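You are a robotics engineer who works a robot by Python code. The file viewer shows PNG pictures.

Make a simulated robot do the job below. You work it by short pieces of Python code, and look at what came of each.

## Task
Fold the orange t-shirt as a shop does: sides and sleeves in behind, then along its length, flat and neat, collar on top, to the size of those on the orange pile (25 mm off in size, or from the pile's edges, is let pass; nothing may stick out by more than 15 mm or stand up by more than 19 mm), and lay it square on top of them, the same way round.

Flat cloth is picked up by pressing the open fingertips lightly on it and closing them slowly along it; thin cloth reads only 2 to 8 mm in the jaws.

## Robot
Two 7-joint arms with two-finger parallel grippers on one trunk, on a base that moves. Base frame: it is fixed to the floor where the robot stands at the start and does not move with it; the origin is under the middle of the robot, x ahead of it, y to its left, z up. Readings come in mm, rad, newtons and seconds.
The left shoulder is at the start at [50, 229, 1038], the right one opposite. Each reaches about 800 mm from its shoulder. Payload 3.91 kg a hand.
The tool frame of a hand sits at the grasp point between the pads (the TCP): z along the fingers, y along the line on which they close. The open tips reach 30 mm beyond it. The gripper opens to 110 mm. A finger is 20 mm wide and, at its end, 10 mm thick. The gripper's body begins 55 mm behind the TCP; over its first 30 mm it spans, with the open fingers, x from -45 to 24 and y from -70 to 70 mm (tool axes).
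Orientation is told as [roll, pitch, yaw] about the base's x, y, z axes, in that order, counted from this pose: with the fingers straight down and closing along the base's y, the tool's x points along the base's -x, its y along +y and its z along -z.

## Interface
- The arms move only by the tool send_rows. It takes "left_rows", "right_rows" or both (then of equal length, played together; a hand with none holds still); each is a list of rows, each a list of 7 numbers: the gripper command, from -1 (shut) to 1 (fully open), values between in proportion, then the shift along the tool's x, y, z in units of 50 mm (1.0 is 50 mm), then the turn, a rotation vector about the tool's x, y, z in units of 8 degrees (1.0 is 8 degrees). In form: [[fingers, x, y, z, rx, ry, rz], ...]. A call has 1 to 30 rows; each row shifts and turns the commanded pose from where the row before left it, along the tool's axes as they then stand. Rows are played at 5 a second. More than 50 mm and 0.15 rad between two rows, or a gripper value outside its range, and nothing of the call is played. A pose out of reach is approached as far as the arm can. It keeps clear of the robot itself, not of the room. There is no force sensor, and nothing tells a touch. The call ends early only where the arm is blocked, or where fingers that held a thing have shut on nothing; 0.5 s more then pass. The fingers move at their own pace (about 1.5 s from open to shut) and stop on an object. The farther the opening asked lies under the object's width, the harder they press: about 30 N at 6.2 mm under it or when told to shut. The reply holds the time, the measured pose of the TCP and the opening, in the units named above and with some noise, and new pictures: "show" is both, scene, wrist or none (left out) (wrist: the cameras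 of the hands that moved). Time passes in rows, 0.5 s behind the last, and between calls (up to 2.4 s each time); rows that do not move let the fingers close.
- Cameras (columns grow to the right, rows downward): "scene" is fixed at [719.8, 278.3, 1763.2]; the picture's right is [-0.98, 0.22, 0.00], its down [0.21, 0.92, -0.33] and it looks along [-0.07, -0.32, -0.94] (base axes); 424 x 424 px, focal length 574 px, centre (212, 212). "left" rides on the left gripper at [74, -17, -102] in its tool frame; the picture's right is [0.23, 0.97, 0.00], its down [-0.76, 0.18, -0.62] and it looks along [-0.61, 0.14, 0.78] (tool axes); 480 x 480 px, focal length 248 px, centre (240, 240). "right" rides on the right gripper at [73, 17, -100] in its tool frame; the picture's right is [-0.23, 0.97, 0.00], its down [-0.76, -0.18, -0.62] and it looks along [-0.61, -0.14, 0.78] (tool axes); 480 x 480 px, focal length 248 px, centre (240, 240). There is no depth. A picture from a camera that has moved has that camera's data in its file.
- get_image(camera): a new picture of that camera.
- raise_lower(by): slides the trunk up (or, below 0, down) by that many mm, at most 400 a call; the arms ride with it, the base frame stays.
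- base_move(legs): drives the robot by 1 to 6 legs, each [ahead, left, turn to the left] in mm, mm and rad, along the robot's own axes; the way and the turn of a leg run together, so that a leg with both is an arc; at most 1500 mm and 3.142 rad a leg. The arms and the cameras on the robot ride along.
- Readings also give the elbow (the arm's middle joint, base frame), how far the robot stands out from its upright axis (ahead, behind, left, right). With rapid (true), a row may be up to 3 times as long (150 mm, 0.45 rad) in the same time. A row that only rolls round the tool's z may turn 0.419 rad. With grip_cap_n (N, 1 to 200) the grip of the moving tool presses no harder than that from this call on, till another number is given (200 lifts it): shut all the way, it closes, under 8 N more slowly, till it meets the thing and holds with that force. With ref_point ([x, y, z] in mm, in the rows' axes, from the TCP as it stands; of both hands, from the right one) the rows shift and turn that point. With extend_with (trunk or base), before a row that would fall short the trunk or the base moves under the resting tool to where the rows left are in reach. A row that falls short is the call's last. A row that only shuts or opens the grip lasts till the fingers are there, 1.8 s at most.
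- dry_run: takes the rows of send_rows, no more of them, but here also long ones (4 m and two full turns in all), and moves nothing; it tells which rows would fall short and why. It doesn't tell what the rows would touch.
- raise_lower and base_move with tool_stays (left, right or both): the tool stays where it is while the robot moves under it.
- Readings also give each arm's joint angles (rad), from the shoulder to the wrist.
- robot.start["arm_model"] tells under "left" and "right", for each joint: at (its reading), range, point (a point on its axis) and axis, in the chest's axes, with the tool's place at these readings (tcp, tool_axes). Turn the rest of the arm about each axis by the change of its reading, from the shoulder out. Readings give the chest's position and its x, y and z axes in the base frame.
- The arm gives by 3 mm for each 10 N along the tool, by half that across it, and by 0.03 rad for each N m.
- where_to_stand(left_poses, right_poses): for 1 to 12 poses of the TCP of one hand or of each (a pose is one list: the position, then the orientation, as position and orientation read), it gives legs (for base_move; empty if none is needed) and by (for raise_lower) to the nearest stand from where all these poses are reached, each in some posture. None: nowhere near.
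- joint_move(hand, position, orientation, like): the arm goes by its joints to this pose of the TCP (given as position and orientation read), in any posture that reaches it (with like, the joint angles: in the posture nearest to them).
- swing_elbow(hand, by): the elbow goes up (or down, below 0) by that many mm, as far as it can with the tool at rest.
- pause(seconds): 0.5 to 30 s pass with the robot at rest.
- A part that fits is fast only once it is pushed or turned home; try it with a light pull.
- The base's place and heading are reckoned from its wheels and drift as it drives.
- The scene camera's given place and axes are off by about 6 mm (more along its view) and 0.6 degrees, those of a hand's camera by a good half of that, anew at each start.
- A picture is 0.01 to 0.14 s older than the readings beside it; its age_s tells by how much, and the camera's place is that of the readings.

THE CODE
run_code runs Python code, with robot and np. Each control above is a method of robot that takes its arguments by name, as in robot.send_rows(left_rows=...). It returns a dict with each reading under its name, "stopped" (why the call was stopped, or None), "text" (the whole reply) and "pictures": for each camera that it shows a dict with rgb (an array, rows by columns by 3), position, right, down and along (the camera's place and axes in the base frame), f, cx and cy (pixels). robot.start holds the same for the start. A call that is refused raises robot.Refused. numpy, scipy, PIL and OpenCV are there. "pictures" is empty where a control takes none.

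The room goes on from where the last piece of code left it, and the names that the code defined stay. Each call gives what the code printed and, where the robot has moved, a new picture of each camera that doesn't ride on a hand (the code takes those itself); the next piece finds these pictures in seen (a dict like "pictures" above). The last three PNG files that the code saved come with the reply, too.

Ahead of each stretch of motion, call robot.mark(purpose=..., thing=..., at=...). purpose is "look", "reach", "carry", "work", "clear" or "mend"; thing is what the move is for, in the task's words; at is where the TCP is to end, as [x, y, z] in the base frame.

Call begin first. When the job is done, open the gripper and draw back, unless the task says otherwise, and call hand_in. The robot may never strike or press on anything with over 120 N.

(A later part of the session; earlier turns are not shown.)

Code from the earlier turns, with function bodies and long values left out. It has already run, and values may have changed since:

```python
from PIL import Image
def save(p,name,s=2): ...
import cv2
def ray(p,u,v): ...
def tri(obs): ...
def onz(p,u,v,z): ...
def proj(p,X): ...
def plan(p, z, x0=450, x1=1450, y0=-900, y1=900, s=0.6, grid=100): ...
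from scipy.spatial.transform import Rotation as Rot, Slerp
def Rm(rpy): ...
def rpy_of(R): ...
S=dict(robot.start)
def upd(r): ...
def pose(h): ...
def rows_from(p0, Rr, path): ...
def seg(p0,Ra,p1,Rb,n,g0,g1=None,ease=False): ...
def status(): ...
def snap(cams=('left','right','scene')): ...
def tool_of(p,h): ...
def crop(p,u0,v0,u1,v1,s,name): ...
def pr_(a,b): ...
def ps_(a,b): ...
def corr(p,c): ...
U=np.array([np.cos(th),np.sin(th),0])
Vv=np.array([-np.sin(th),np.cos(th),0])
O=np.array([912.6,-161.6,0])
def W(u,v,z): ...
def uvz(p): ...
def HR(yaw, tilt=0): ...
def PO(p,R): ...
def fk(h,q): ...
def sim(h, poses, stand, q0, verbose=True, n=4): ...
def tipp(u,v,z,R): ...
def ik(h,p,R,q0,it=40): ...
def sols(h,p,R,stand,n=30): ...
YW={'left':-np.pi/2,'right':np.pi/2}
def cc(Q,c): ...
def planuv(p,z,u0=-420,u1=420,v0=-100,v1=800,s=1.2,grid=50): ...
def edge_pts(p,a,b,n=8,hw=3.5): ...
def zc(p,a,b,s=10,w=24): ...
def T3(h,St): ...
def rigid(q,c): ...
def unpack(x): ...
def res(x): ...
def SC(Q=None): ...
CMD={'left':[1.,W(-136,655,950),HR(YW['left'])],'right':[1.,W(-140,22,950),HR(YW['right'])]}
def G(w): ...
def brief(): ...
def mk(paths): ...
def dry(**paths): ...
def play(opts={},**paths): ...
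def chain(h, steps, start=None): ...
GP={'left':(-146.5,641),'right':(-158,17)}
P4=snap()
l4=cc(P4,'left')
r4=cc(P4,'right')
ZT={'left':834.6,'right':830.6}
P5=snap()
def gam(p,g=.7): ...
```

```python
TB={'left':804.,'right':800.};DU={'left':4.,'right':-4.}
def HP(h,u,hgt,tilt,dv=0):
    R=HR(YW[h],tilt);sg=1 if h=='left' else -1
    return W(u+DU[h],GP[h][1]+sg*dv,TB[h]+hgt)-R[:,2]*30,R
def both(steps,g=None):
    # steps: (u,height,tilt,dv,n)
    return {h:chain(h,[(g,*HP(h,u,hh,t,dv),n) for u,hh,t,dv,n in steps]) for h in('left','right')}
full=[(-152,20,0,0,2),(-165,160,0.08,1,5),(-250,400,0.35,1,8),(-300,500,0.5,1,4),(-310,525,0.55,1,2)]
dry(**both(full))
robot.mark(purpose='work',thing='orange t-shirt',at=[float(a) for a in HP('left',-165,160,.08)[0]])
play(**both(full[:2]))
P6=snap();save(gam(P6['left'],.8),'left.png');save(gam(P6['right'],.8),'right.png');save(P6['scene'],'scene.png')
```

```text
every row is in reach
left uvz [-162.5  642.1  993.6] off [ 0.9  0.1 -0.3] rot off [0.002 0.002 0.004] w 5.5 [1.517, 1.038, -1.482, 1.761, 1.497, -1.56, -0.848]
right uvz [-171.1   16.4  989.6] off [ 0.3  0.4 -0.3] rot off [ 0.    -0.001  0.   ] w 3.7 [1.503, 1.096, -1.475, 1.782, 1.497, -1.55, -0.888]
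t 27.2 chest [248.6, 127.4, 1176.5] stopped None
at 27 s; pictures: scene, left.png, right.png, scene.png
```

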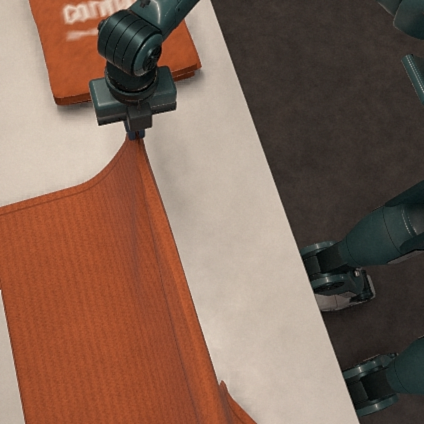

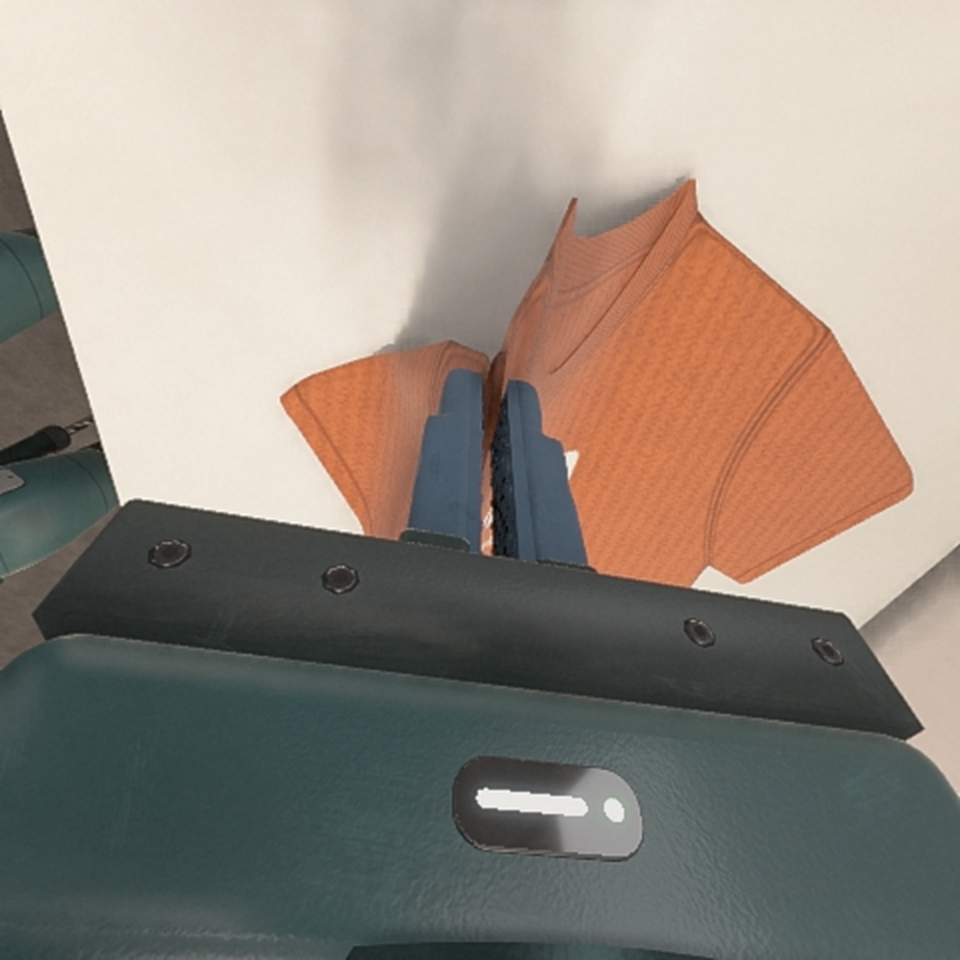

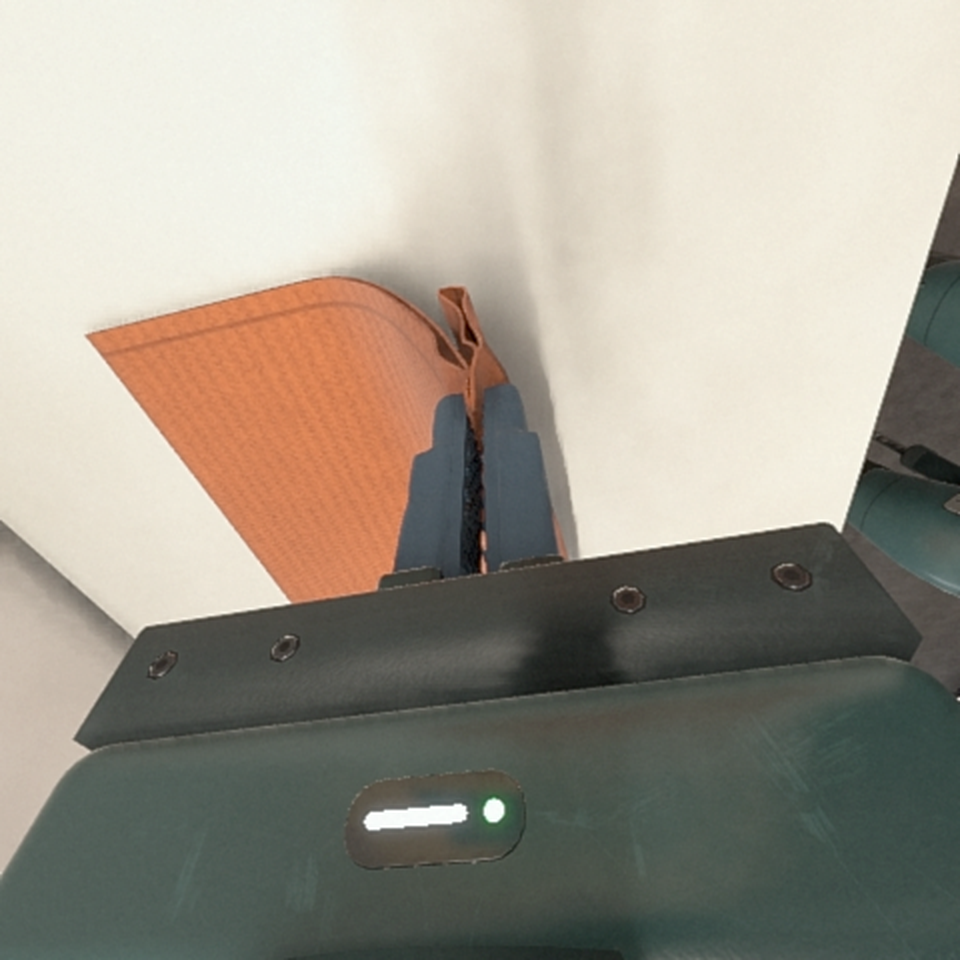

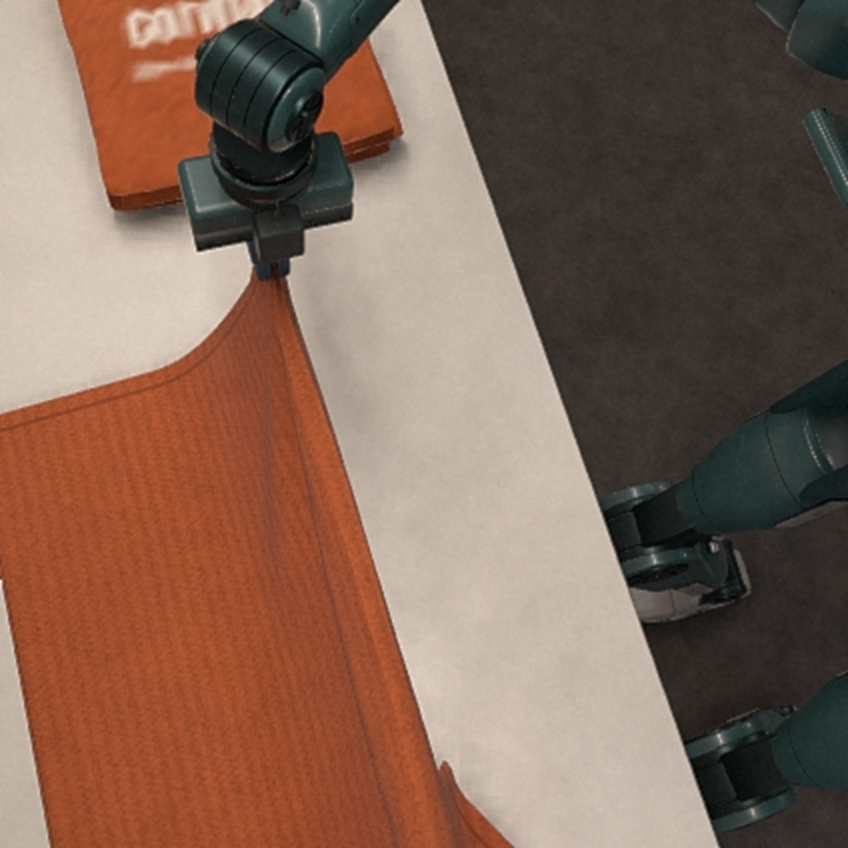

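```python
robot.mark(purpose='work',thing='orange t-shirt',at=[float(a) for a in HP('left',-310,525,.55)[0]])
play(**both([(-250,400,0.35,2,8),(-300,500,0.5,2,5),(-310,525,0.55,2,3)]))
P7=snap();save(gam(P7['left'],.8),'left.png');save(gam(P7['right'],.8),'right.png');save(P7['scene'],'scene.png')
```

```text
left uvz [-321.6  643.2 1353.9] off [ 0.1  0.2 -0.7] rot off [-0.002 -0.    -0.002] w 5.3 [2.552, 1.122, -1.414, 1.899, 1.953, -2.011, -0.693]
right uvz [-328.8   15.6 1350.1] off [ 0.9  0.6 -0.5] rot off [-0.002 -0.002 -0.004] w 3.7 [2.627, 1.176, -1.491, 1.911, 1.962, -2.011, -0.738]
t 31.6 chest [248.5, 127.4, 1175.9] stopped None
at 32 s; pictures: scene, left.png, right.png, scene.png
```

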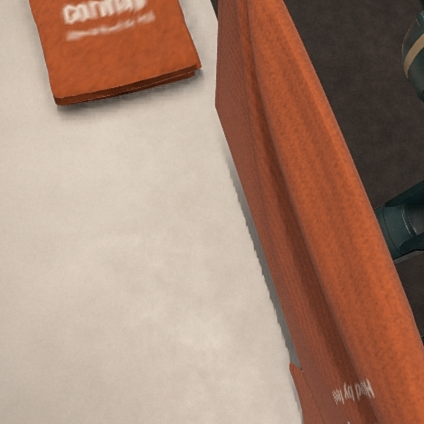

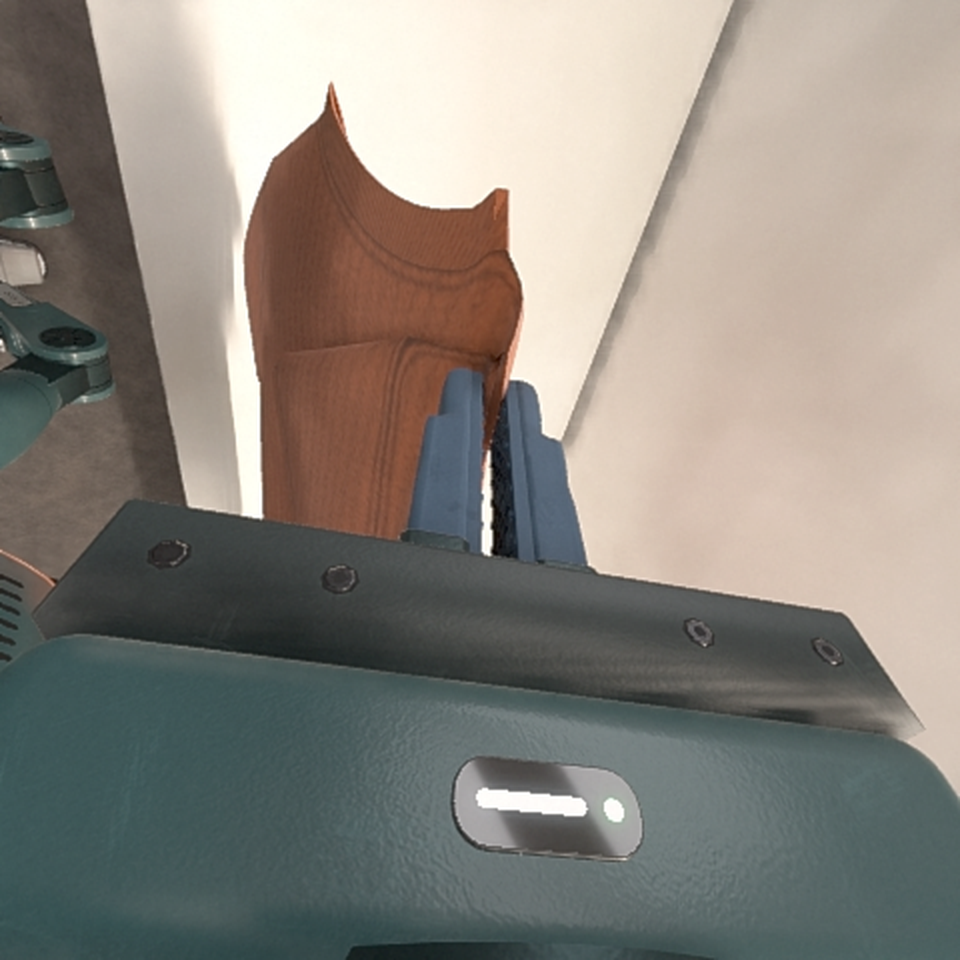

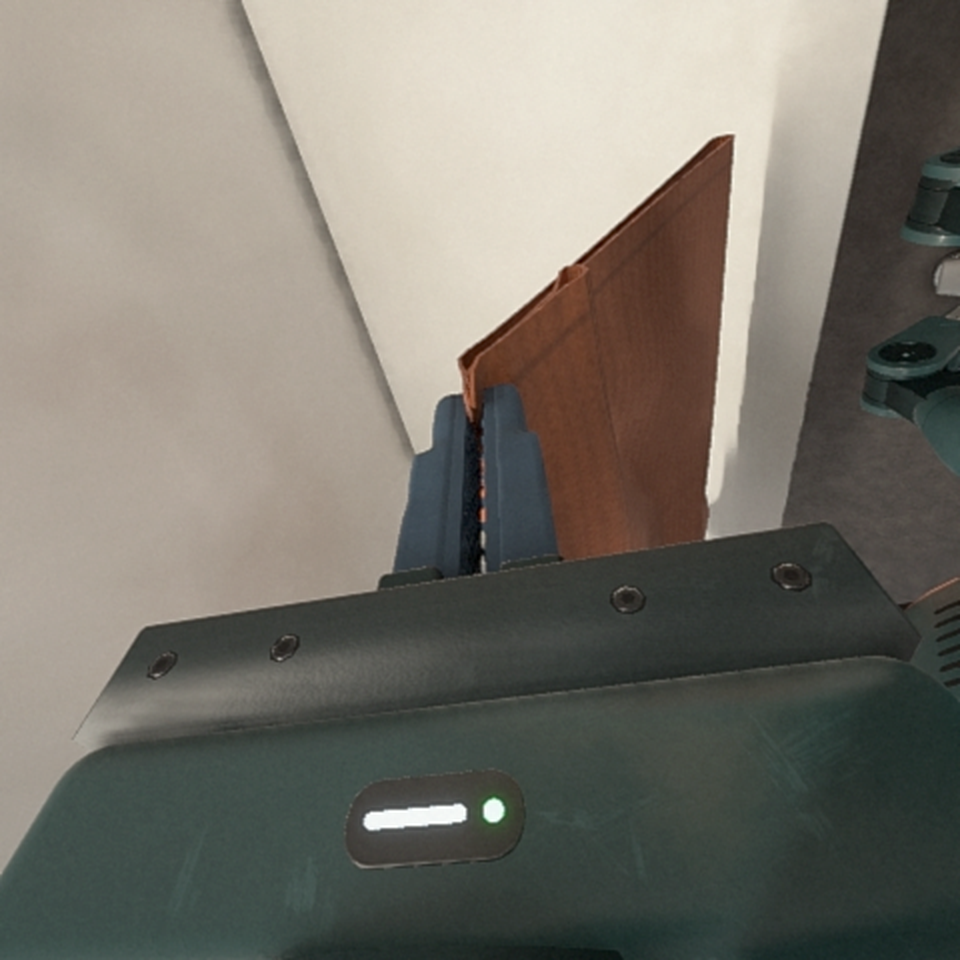

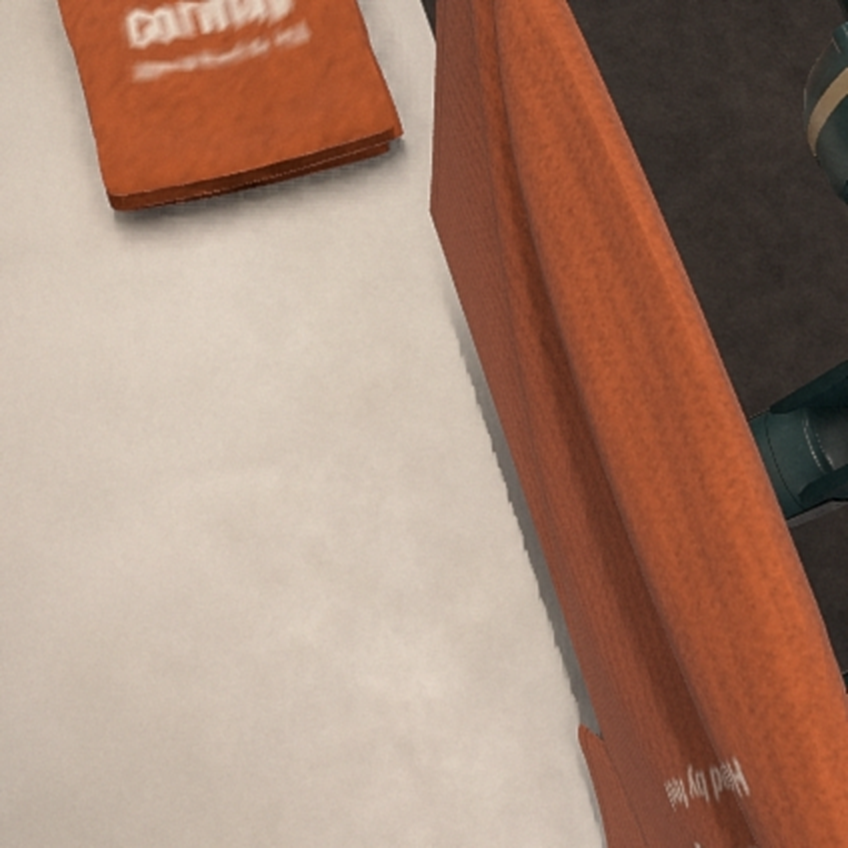

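```python
s7=SC(P7);r7=cc(P7,'right');l7=cc(P7,'left')
x,e=tri([(s7,431/2,210/2),(r7,733/2,135/2)]);print('far hem corner',uvz(x),e)
def onu(p,a,b,u):
    o,d=ray(p,a,b);return o+d*((u-(o-O)@U)/(d@U))
def onv(p,a,b,v):
    o,d=ray(p,a,b);return o+d*((v-(o-O)@Vv)/(d@Vv))
for a,b in[(431,210),(480,360),(540,545),(603,740),(582,727),(570,0),(700,265),(780,480),(848,690)]:print((a,b),uvz(onu(s7,a/2,b/2,-310)).round(0))
print('flap corner',uvz(onv(r7,587/2,268/2,-2)),'far corner',uvz(onv(r7,733/2,135/2,-2)))
im=cv2.resize(P7['scene']['rgb'],None,fx=2,fy=2,interpolation=cv2.INTER_CUBIC)
for zz,col in[(1350,(0,255,0)),(1325,(0,0,255)),(1275,(255,255,0))]:
    a=proj(s7,[W(-314 -(1350-1325)*.5*(zz>1330),15,zz),W(-306-(1350-1325)*.5*(zz>1330),643,zz)])*2;cv2.line(im,tuple(a[0].astype(int).tolist()),tuple(a[1].astype(int).tolist()),col,1)
Image.fromarray(im).save('scene.png')
```

```text
far hem corner [-306.065    3.959  952.8  ] [6.6, 6.6]
(431, 210) [-310.  -31.  895.]
(480, 360) [-310.  109.  889.]
(540, 545) [-310.  266.  879.]
(603, 740) [-310.  418.  869.]
(582, 727) [-310.  401.  790.]
(570, 0) [-310.  159. 1371.]
(700, 265) [-310.  293. 1389.]
(780, 480) [-310.  371. 1381.]
(848, 690) [-310.  441. 1366.]
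flap corner [-317.905   -2.    1247.39 ] far corner [-322.85    -2.    1012.141]
at 32 s; pictures: scene.png
```

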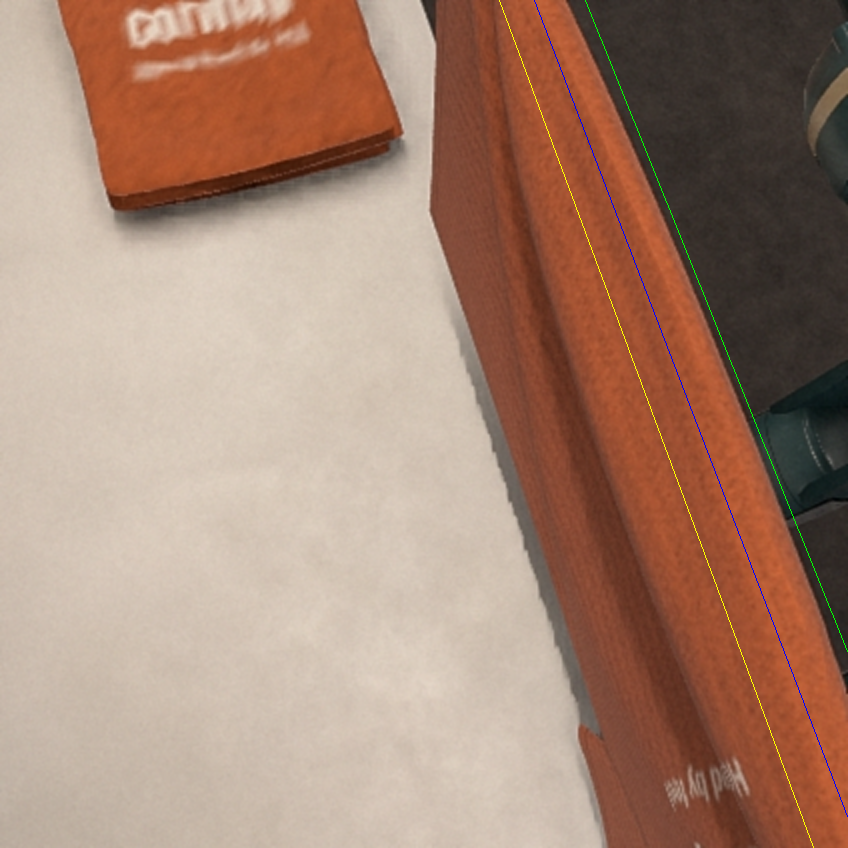

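```python
ph1=[(-304,515,.55,3,2),(-285,498,.55,4,2),(-255,478,.52,4,2),(-140,364,.45,4,7),(-88,322,.42,4,3),(-32,268,.4,4,4),(-22,260,.4,4,2)]
dry(**both(ph1))
robot.mark(purpose='work',thing='orange t-shirt',at=[float(a) for a in HP('left',-22,260,.4)[0]])
play(**both(ph1))
P8=snap();save(gam(P8['left'],.8),'left.png');save(gam(P8['right'],.8),'right.png');save(P8['scene'],'scene.png')
```

```text
every row is in reach
left uvz [ -29.8  644.8 1091.5] off [-0.2 -0.2 -0.1] rot off [ 0.002 -0.001 -0.001] w 5.3 [1.868, 0.812, -1.751, 1.353, 1.553, -1.306, -1.025]
right uvz [ -37.8   13.5 1087.3] off [-0.1  0.5 -0.3] rot off [ 0.002 -0.005  0.002] w 3.7 [1.901, 0.866, -1.808, 1.388, 1.578, -1.271, -1.045]
t 38.2 chest [248.5, 127.4, 1175.9] stopped None
at 38 s; pictures: scene, left.png, right.png, scene.png
```

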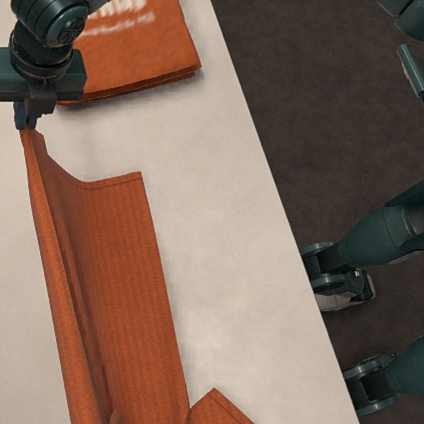

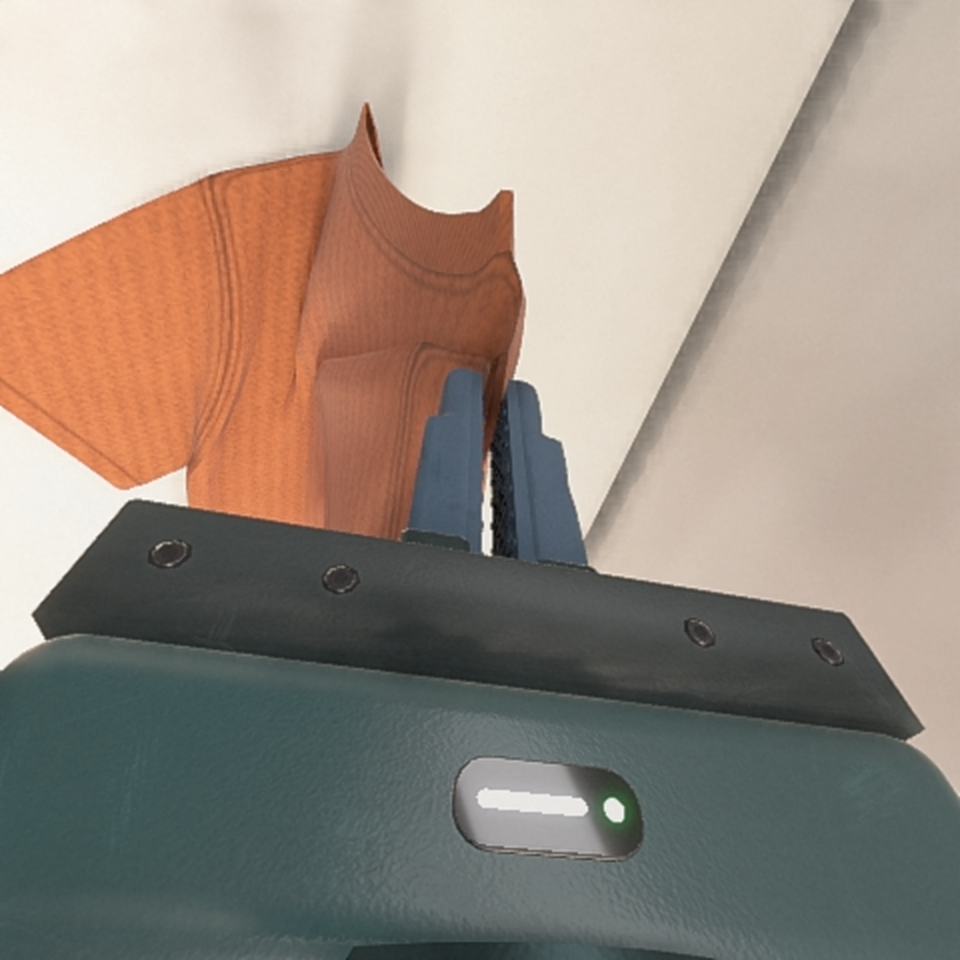

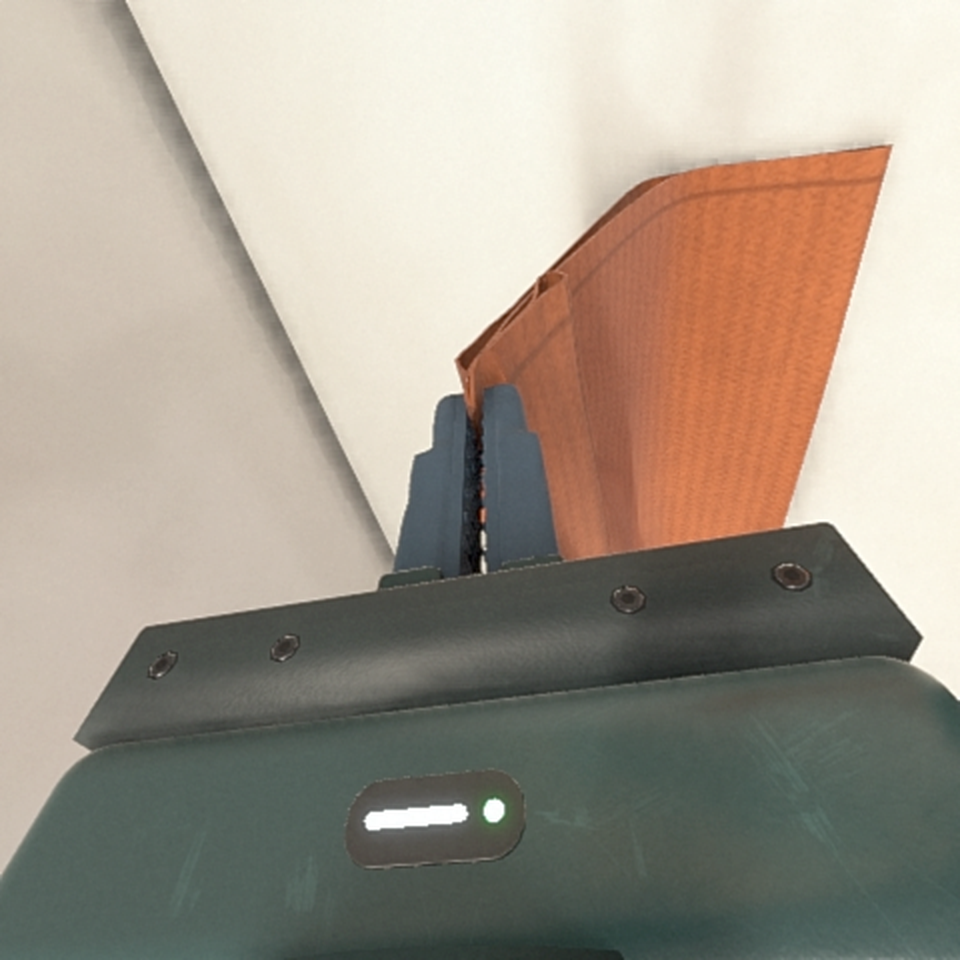

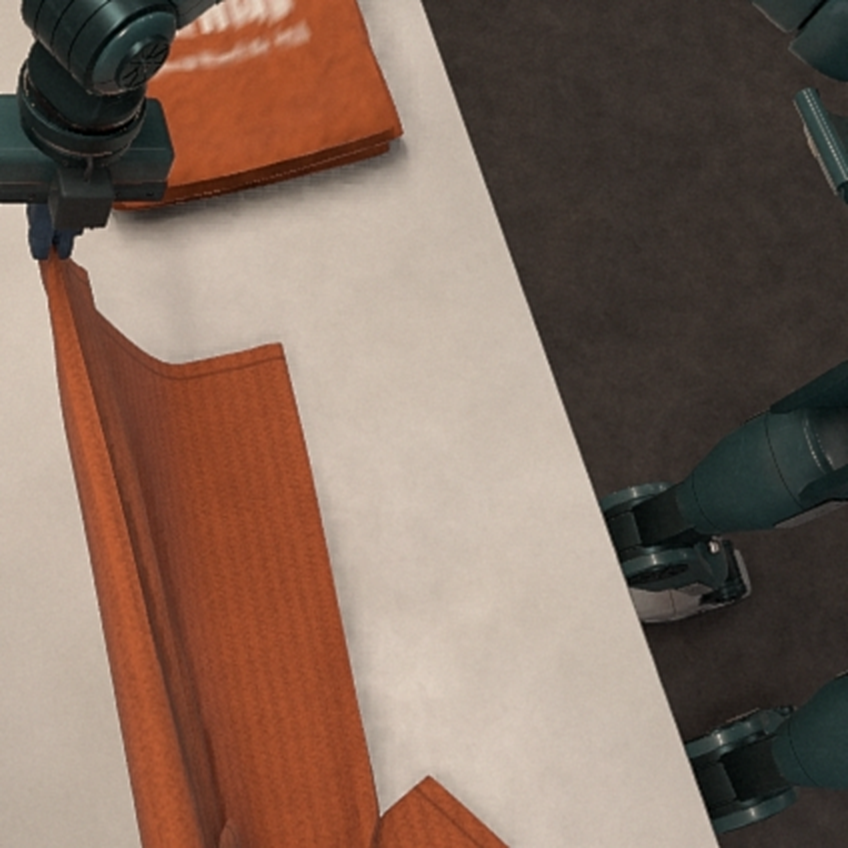

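```python
s8=SC(P8);r8=cc(P8,'right');l8=cc(P8,'left')
print('hem corner',uvz(onz(s8,282/2,343/2,803)),uvz(onz(r8,891/2,145/2,803)))
print('armpit',uvz(onz(s8,381/2,818/2,803)),uvz(onz(l8,187/2,467/2,807)))
print('sleeve low',uvz(onz(s8,429/2,776/2,803)),uvz(onz(l8,125/2,490/2,807)))
print('shoulder',uvz(onz(l8,208/2,177/2,807)))
Image.fromarray(np.hstack([planuv(l8,807,-400,100,350,750,1.4),planuv(r8,803,-400,100,-60,340,1.4)])).save('plan.png')
Image.fromarray(planuv(s8,803,-400,100,-100,480,1.6)).save('plan_s.png')
```

```text
hem corner [-158.966    9.288  803.   ] [-159.211    7.668  803.   ]
armpit [-135.694  422.331  803.   ] [-128.947  425.111  807.   ]
sleeve low [-180.358  402.855  803.   ] [-175.012  405.372  807.   ]
shoulder [-91.698 642.324 807.   ]
at 38 s; pictures: plan.png, plan_s.png
```

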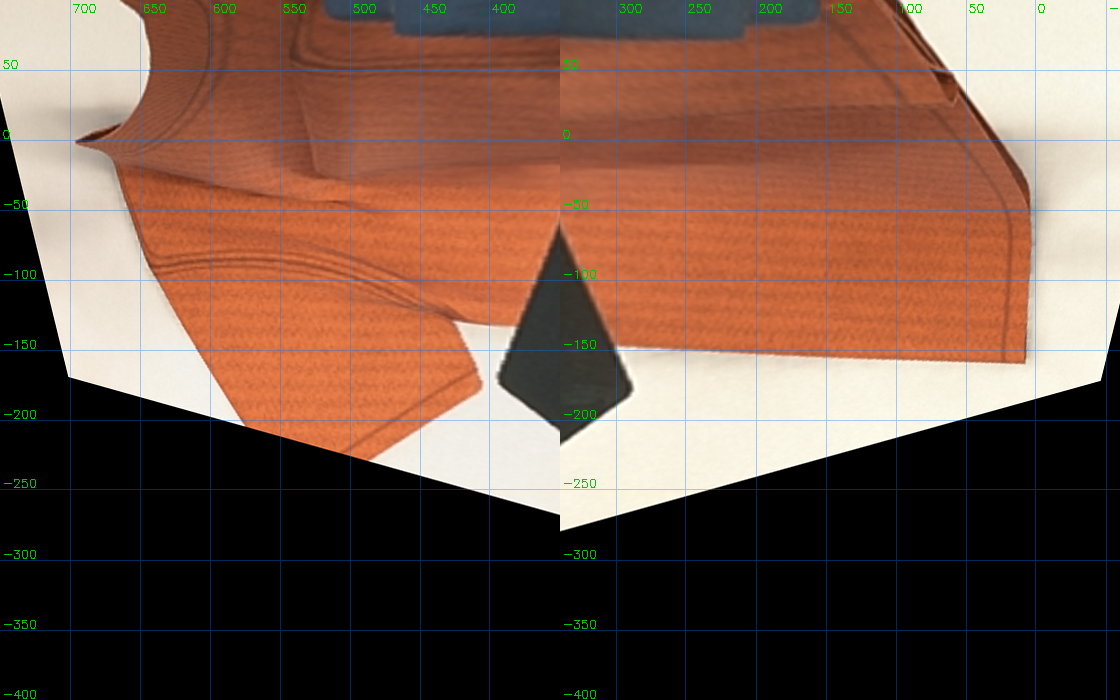

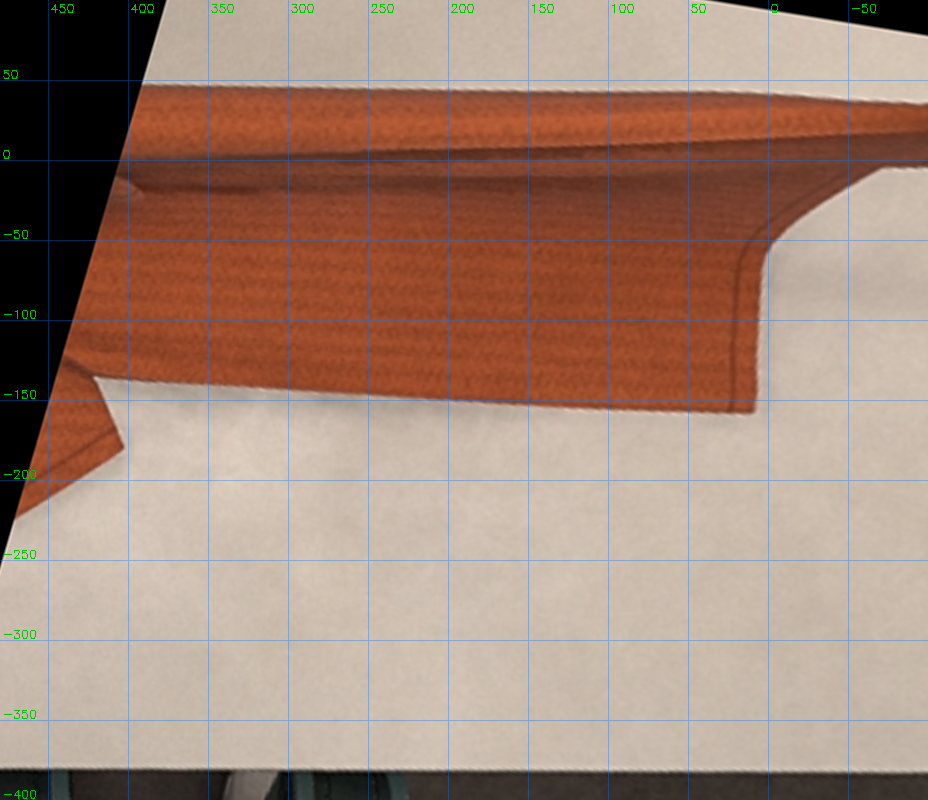

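```python
UF={'left':-275.5,'right':-300.}
def HQ(h,du,hgt,tilt,dv=0):
    R=HR(YW[h],tilt);sg=1 if h=='left' else -1
    return W(UF[h]+du,GP[h][1]+sg*dv+(2 if h=='left' else 3),TB[h]+hgt)-R[:,2]*30,R
def both2(steps,g=None):
    return {h:chain(h,[(g,*HQ(h,u,hh,t,dv),n) for u,hh,t,dv,n in steps]) for h in('left','right')}
ph2=[(252,254,.4,4,2),(212,228,.42,4,4),(180,203,.45,4,2),(120,143,.52,3,4),(112,135,.53,3,1)]
ph3=[(40,60,.68,2,6),(12,28,.75,1,3),(0,14,.75,0,2)]
dry(**both2(ph2+ph3))
robot.mark(purpose='work',thing='orange t-shirt',at=[float(a) for a in HQ('left',0,14,.75)[0]])
play(**both2(ph2))
P9=snap();save(gam(P9['left'],.8),'left.png');save(gam(P9['right'],.8),'right.png');save(P9['scene'],'scene.png')
```

```text
every row is in reach
left uvz [-178.8  645.9  964.9] off [-0.1 -0.1  0. ] rot off [-0.     0.005 -0.003] w 5.3 [1.712, 1.269, -1.895, 2.135, 1.056, -1.073, -0.555]
right uvz [-203.7   17.   960.9] off [-0.5  0.   0. ] rot off [0.002 0.001 0.   ] w 3.7 [1.759, 1.367, -1.965, 2.213, 1.026, -1.054, -0.562]
t 41.8 chest [248.5, 127.4, 1176.3] stopped None
at 42 s; pictures: scene, left.png, right.png, scene.png
```

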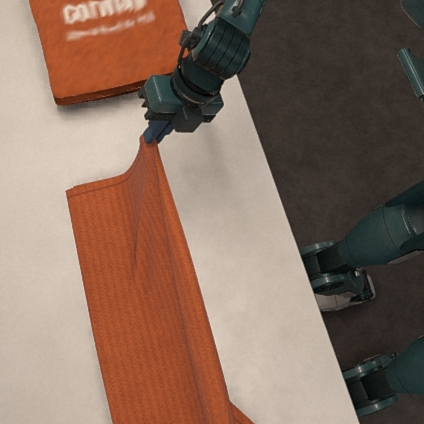

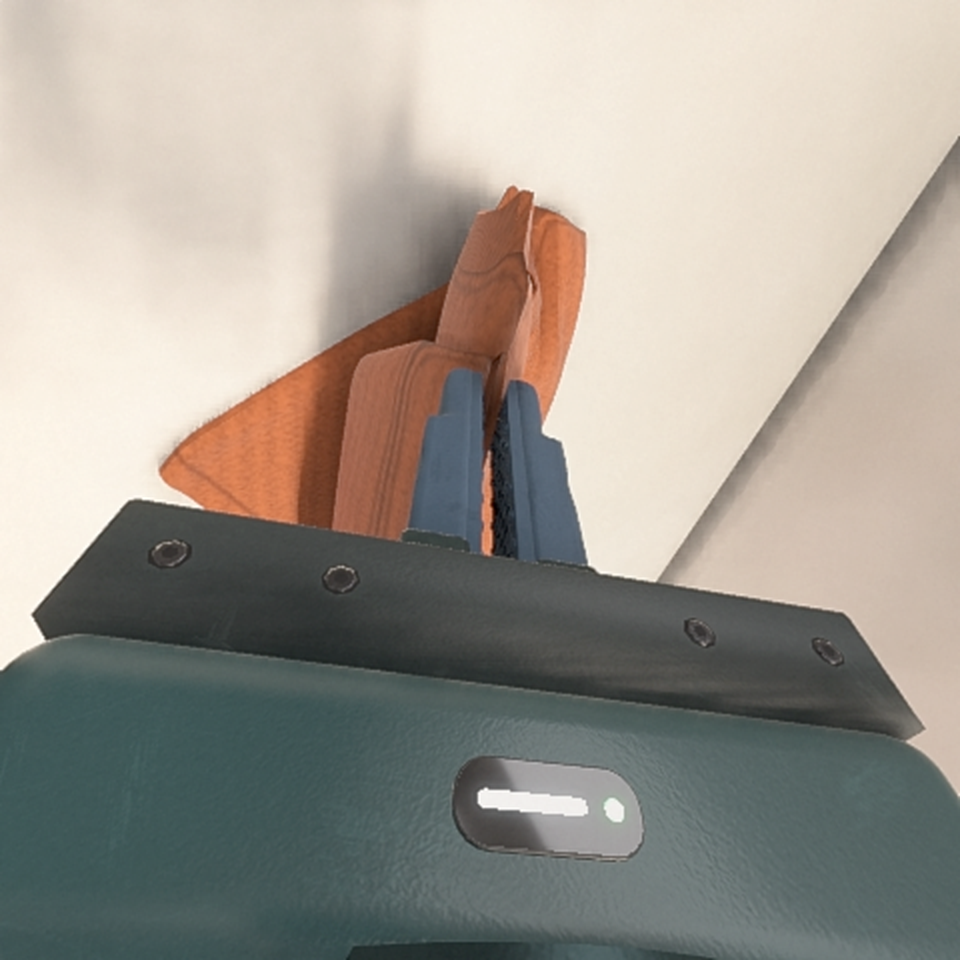

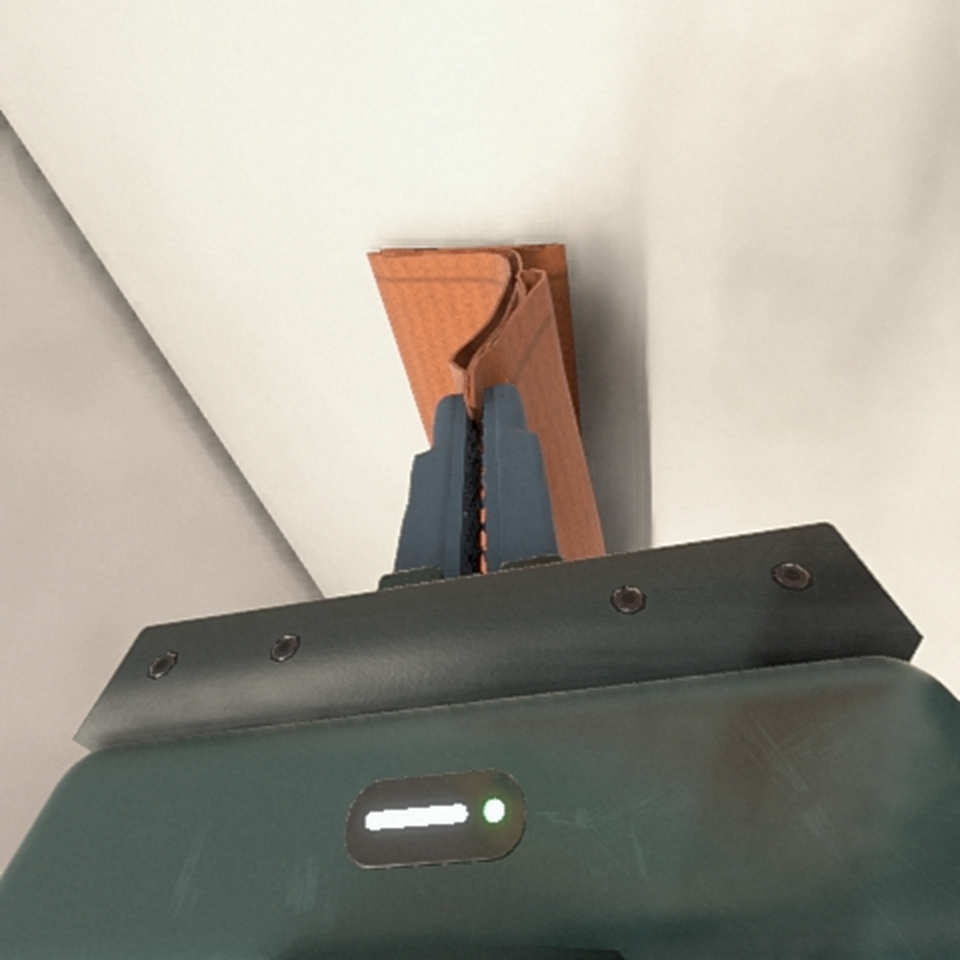

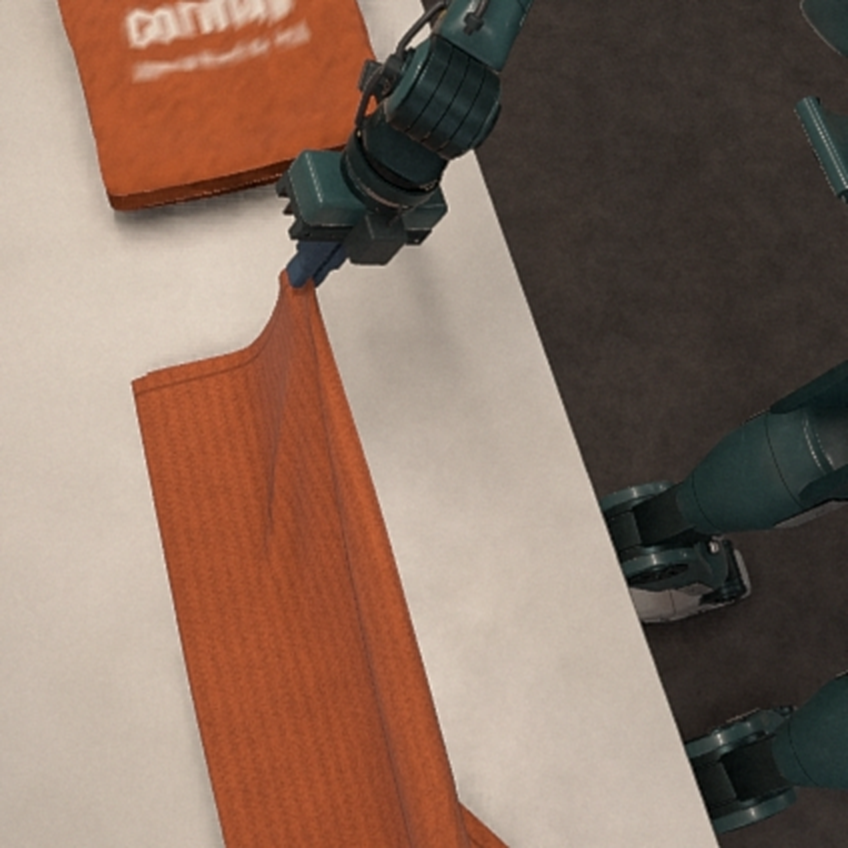

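```python
s9=SC(P9);r9=cc(P9,'right');l9=cc(P9,'left')
for a,b in[(132,381),(160,520),(190,670),(226,846)]:print(uvz(onz(s9,a/2,b/2,808)).round(1))
print('r fold',uvz(onz(r9,367/2,253/2,806)),'flap corner',uvz(onz(r9,565/2,244/2,803)))
print('l fold',uvz(onz(l9,586/2,233/2,812)),uvz(onz(l9,560/2,390/2,812)),'tip',uvz(onz(l9,160/2,472/2,807)))
crop(gam(P9['right']),170,105,320,225,7,'right.png');crop(gam(P9['left']),140,80,320,280,5,'left.png')
```

```text
[-23.3   9.7 808. ]
[-20.9 140.8 808. ]
[-18.3 270.2 808. ]
[-16.2 408.5 808. ]
r fold [-32.972   1.02  806.   ] flap corner [-161.767    6.515  803.   ]
l fold [-27.456 668.115 812.   ] [ -3.711 562.837 812.   ] tip [-256.267  531.677  807.   ]
at 42 s; pictures: right.png, left.png
```

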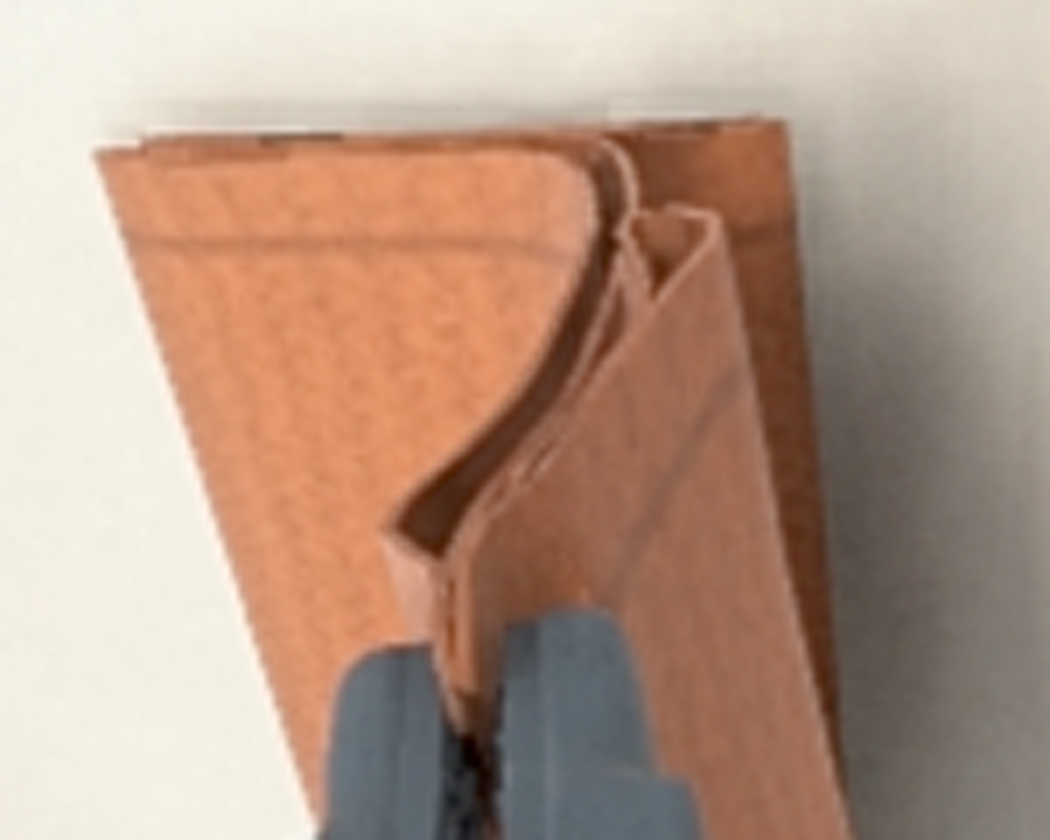

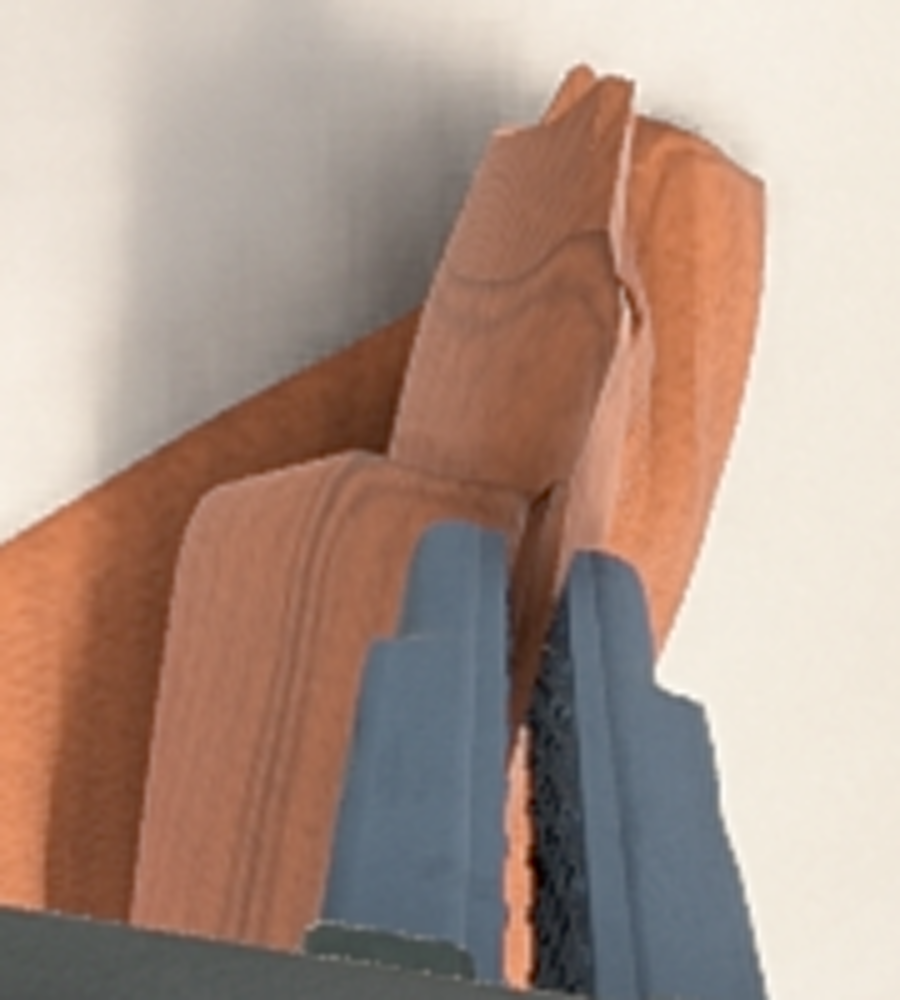

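```python
play(**both2([(72,133,.58,3,4)]))
def foldline(Q,z=808,vs=(20,100,200,300,390),show=None):
    s=SC(Q);im=planuv(s,z,-420,100,-100,480,2,grid=0).astype(float)
    m=(im[...,0]-im[...,2]>60)&(im[...,0]>1.7*im[...,2]);out=[]
    for v in vs:
        c=int((480-v)*2);col=np.where(m[:,c-2:c+3].mean(1)>.5)[0]
        out.append((v,100-col.min()/2,100-(col.max()+1)/2) if len(col) else None)
    return out
P10=snap();print(foldline(P9));print(foldline(P10))
save(gam(P10['left'],.8),'left.png');save(gam(P10['right'],.8),'right.png');save(P10['scene'],'scene.png')
```

```text
left uvz [-219.8  645.8  961.8] off [ 0.1 -0.2 -0.3] rot off [-0.     0.004  0.004] w 5.3 [1.677, 1.393, -1.901, 2.309, 0.916, -1.08, -0.468]
right uvz [-244.7   17.4  957.9] off [-0.2  0.4 -0.2] rot off [-0.003 -0.001  0.002] w 3.5 [1.721, 1.499, -1.974, 2.377, 0.881, -1.061, -0.501]
t 43.6 chest [248.6, 127.3, 1176.3] stopped None
[(20, np.float64(-22.5), np.float64(-199.0)), (100, np.float64(-20.0), np.float64(-201.0)), (200, np.float64(-17.5), np.float64(-201.5)), (300, np.float64(-15.5), np.float64(-200.0)), (390, np.float64(-15.5), np.float64(-198.0))]
[(20, np.float64(-36.5), np.float64(-245.5)), (100, np.float64(-34.5), np.float64(-246.5)), (200, np.float64(-31.5), np.float64(-247.0)), (300, np.float64(-29.5), np.float64(-245.0)), (390, np.float64(-29.0), np.float64(-242.0))]
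at 44 s; pictures: scene, left.png, right.png, scene.png
```

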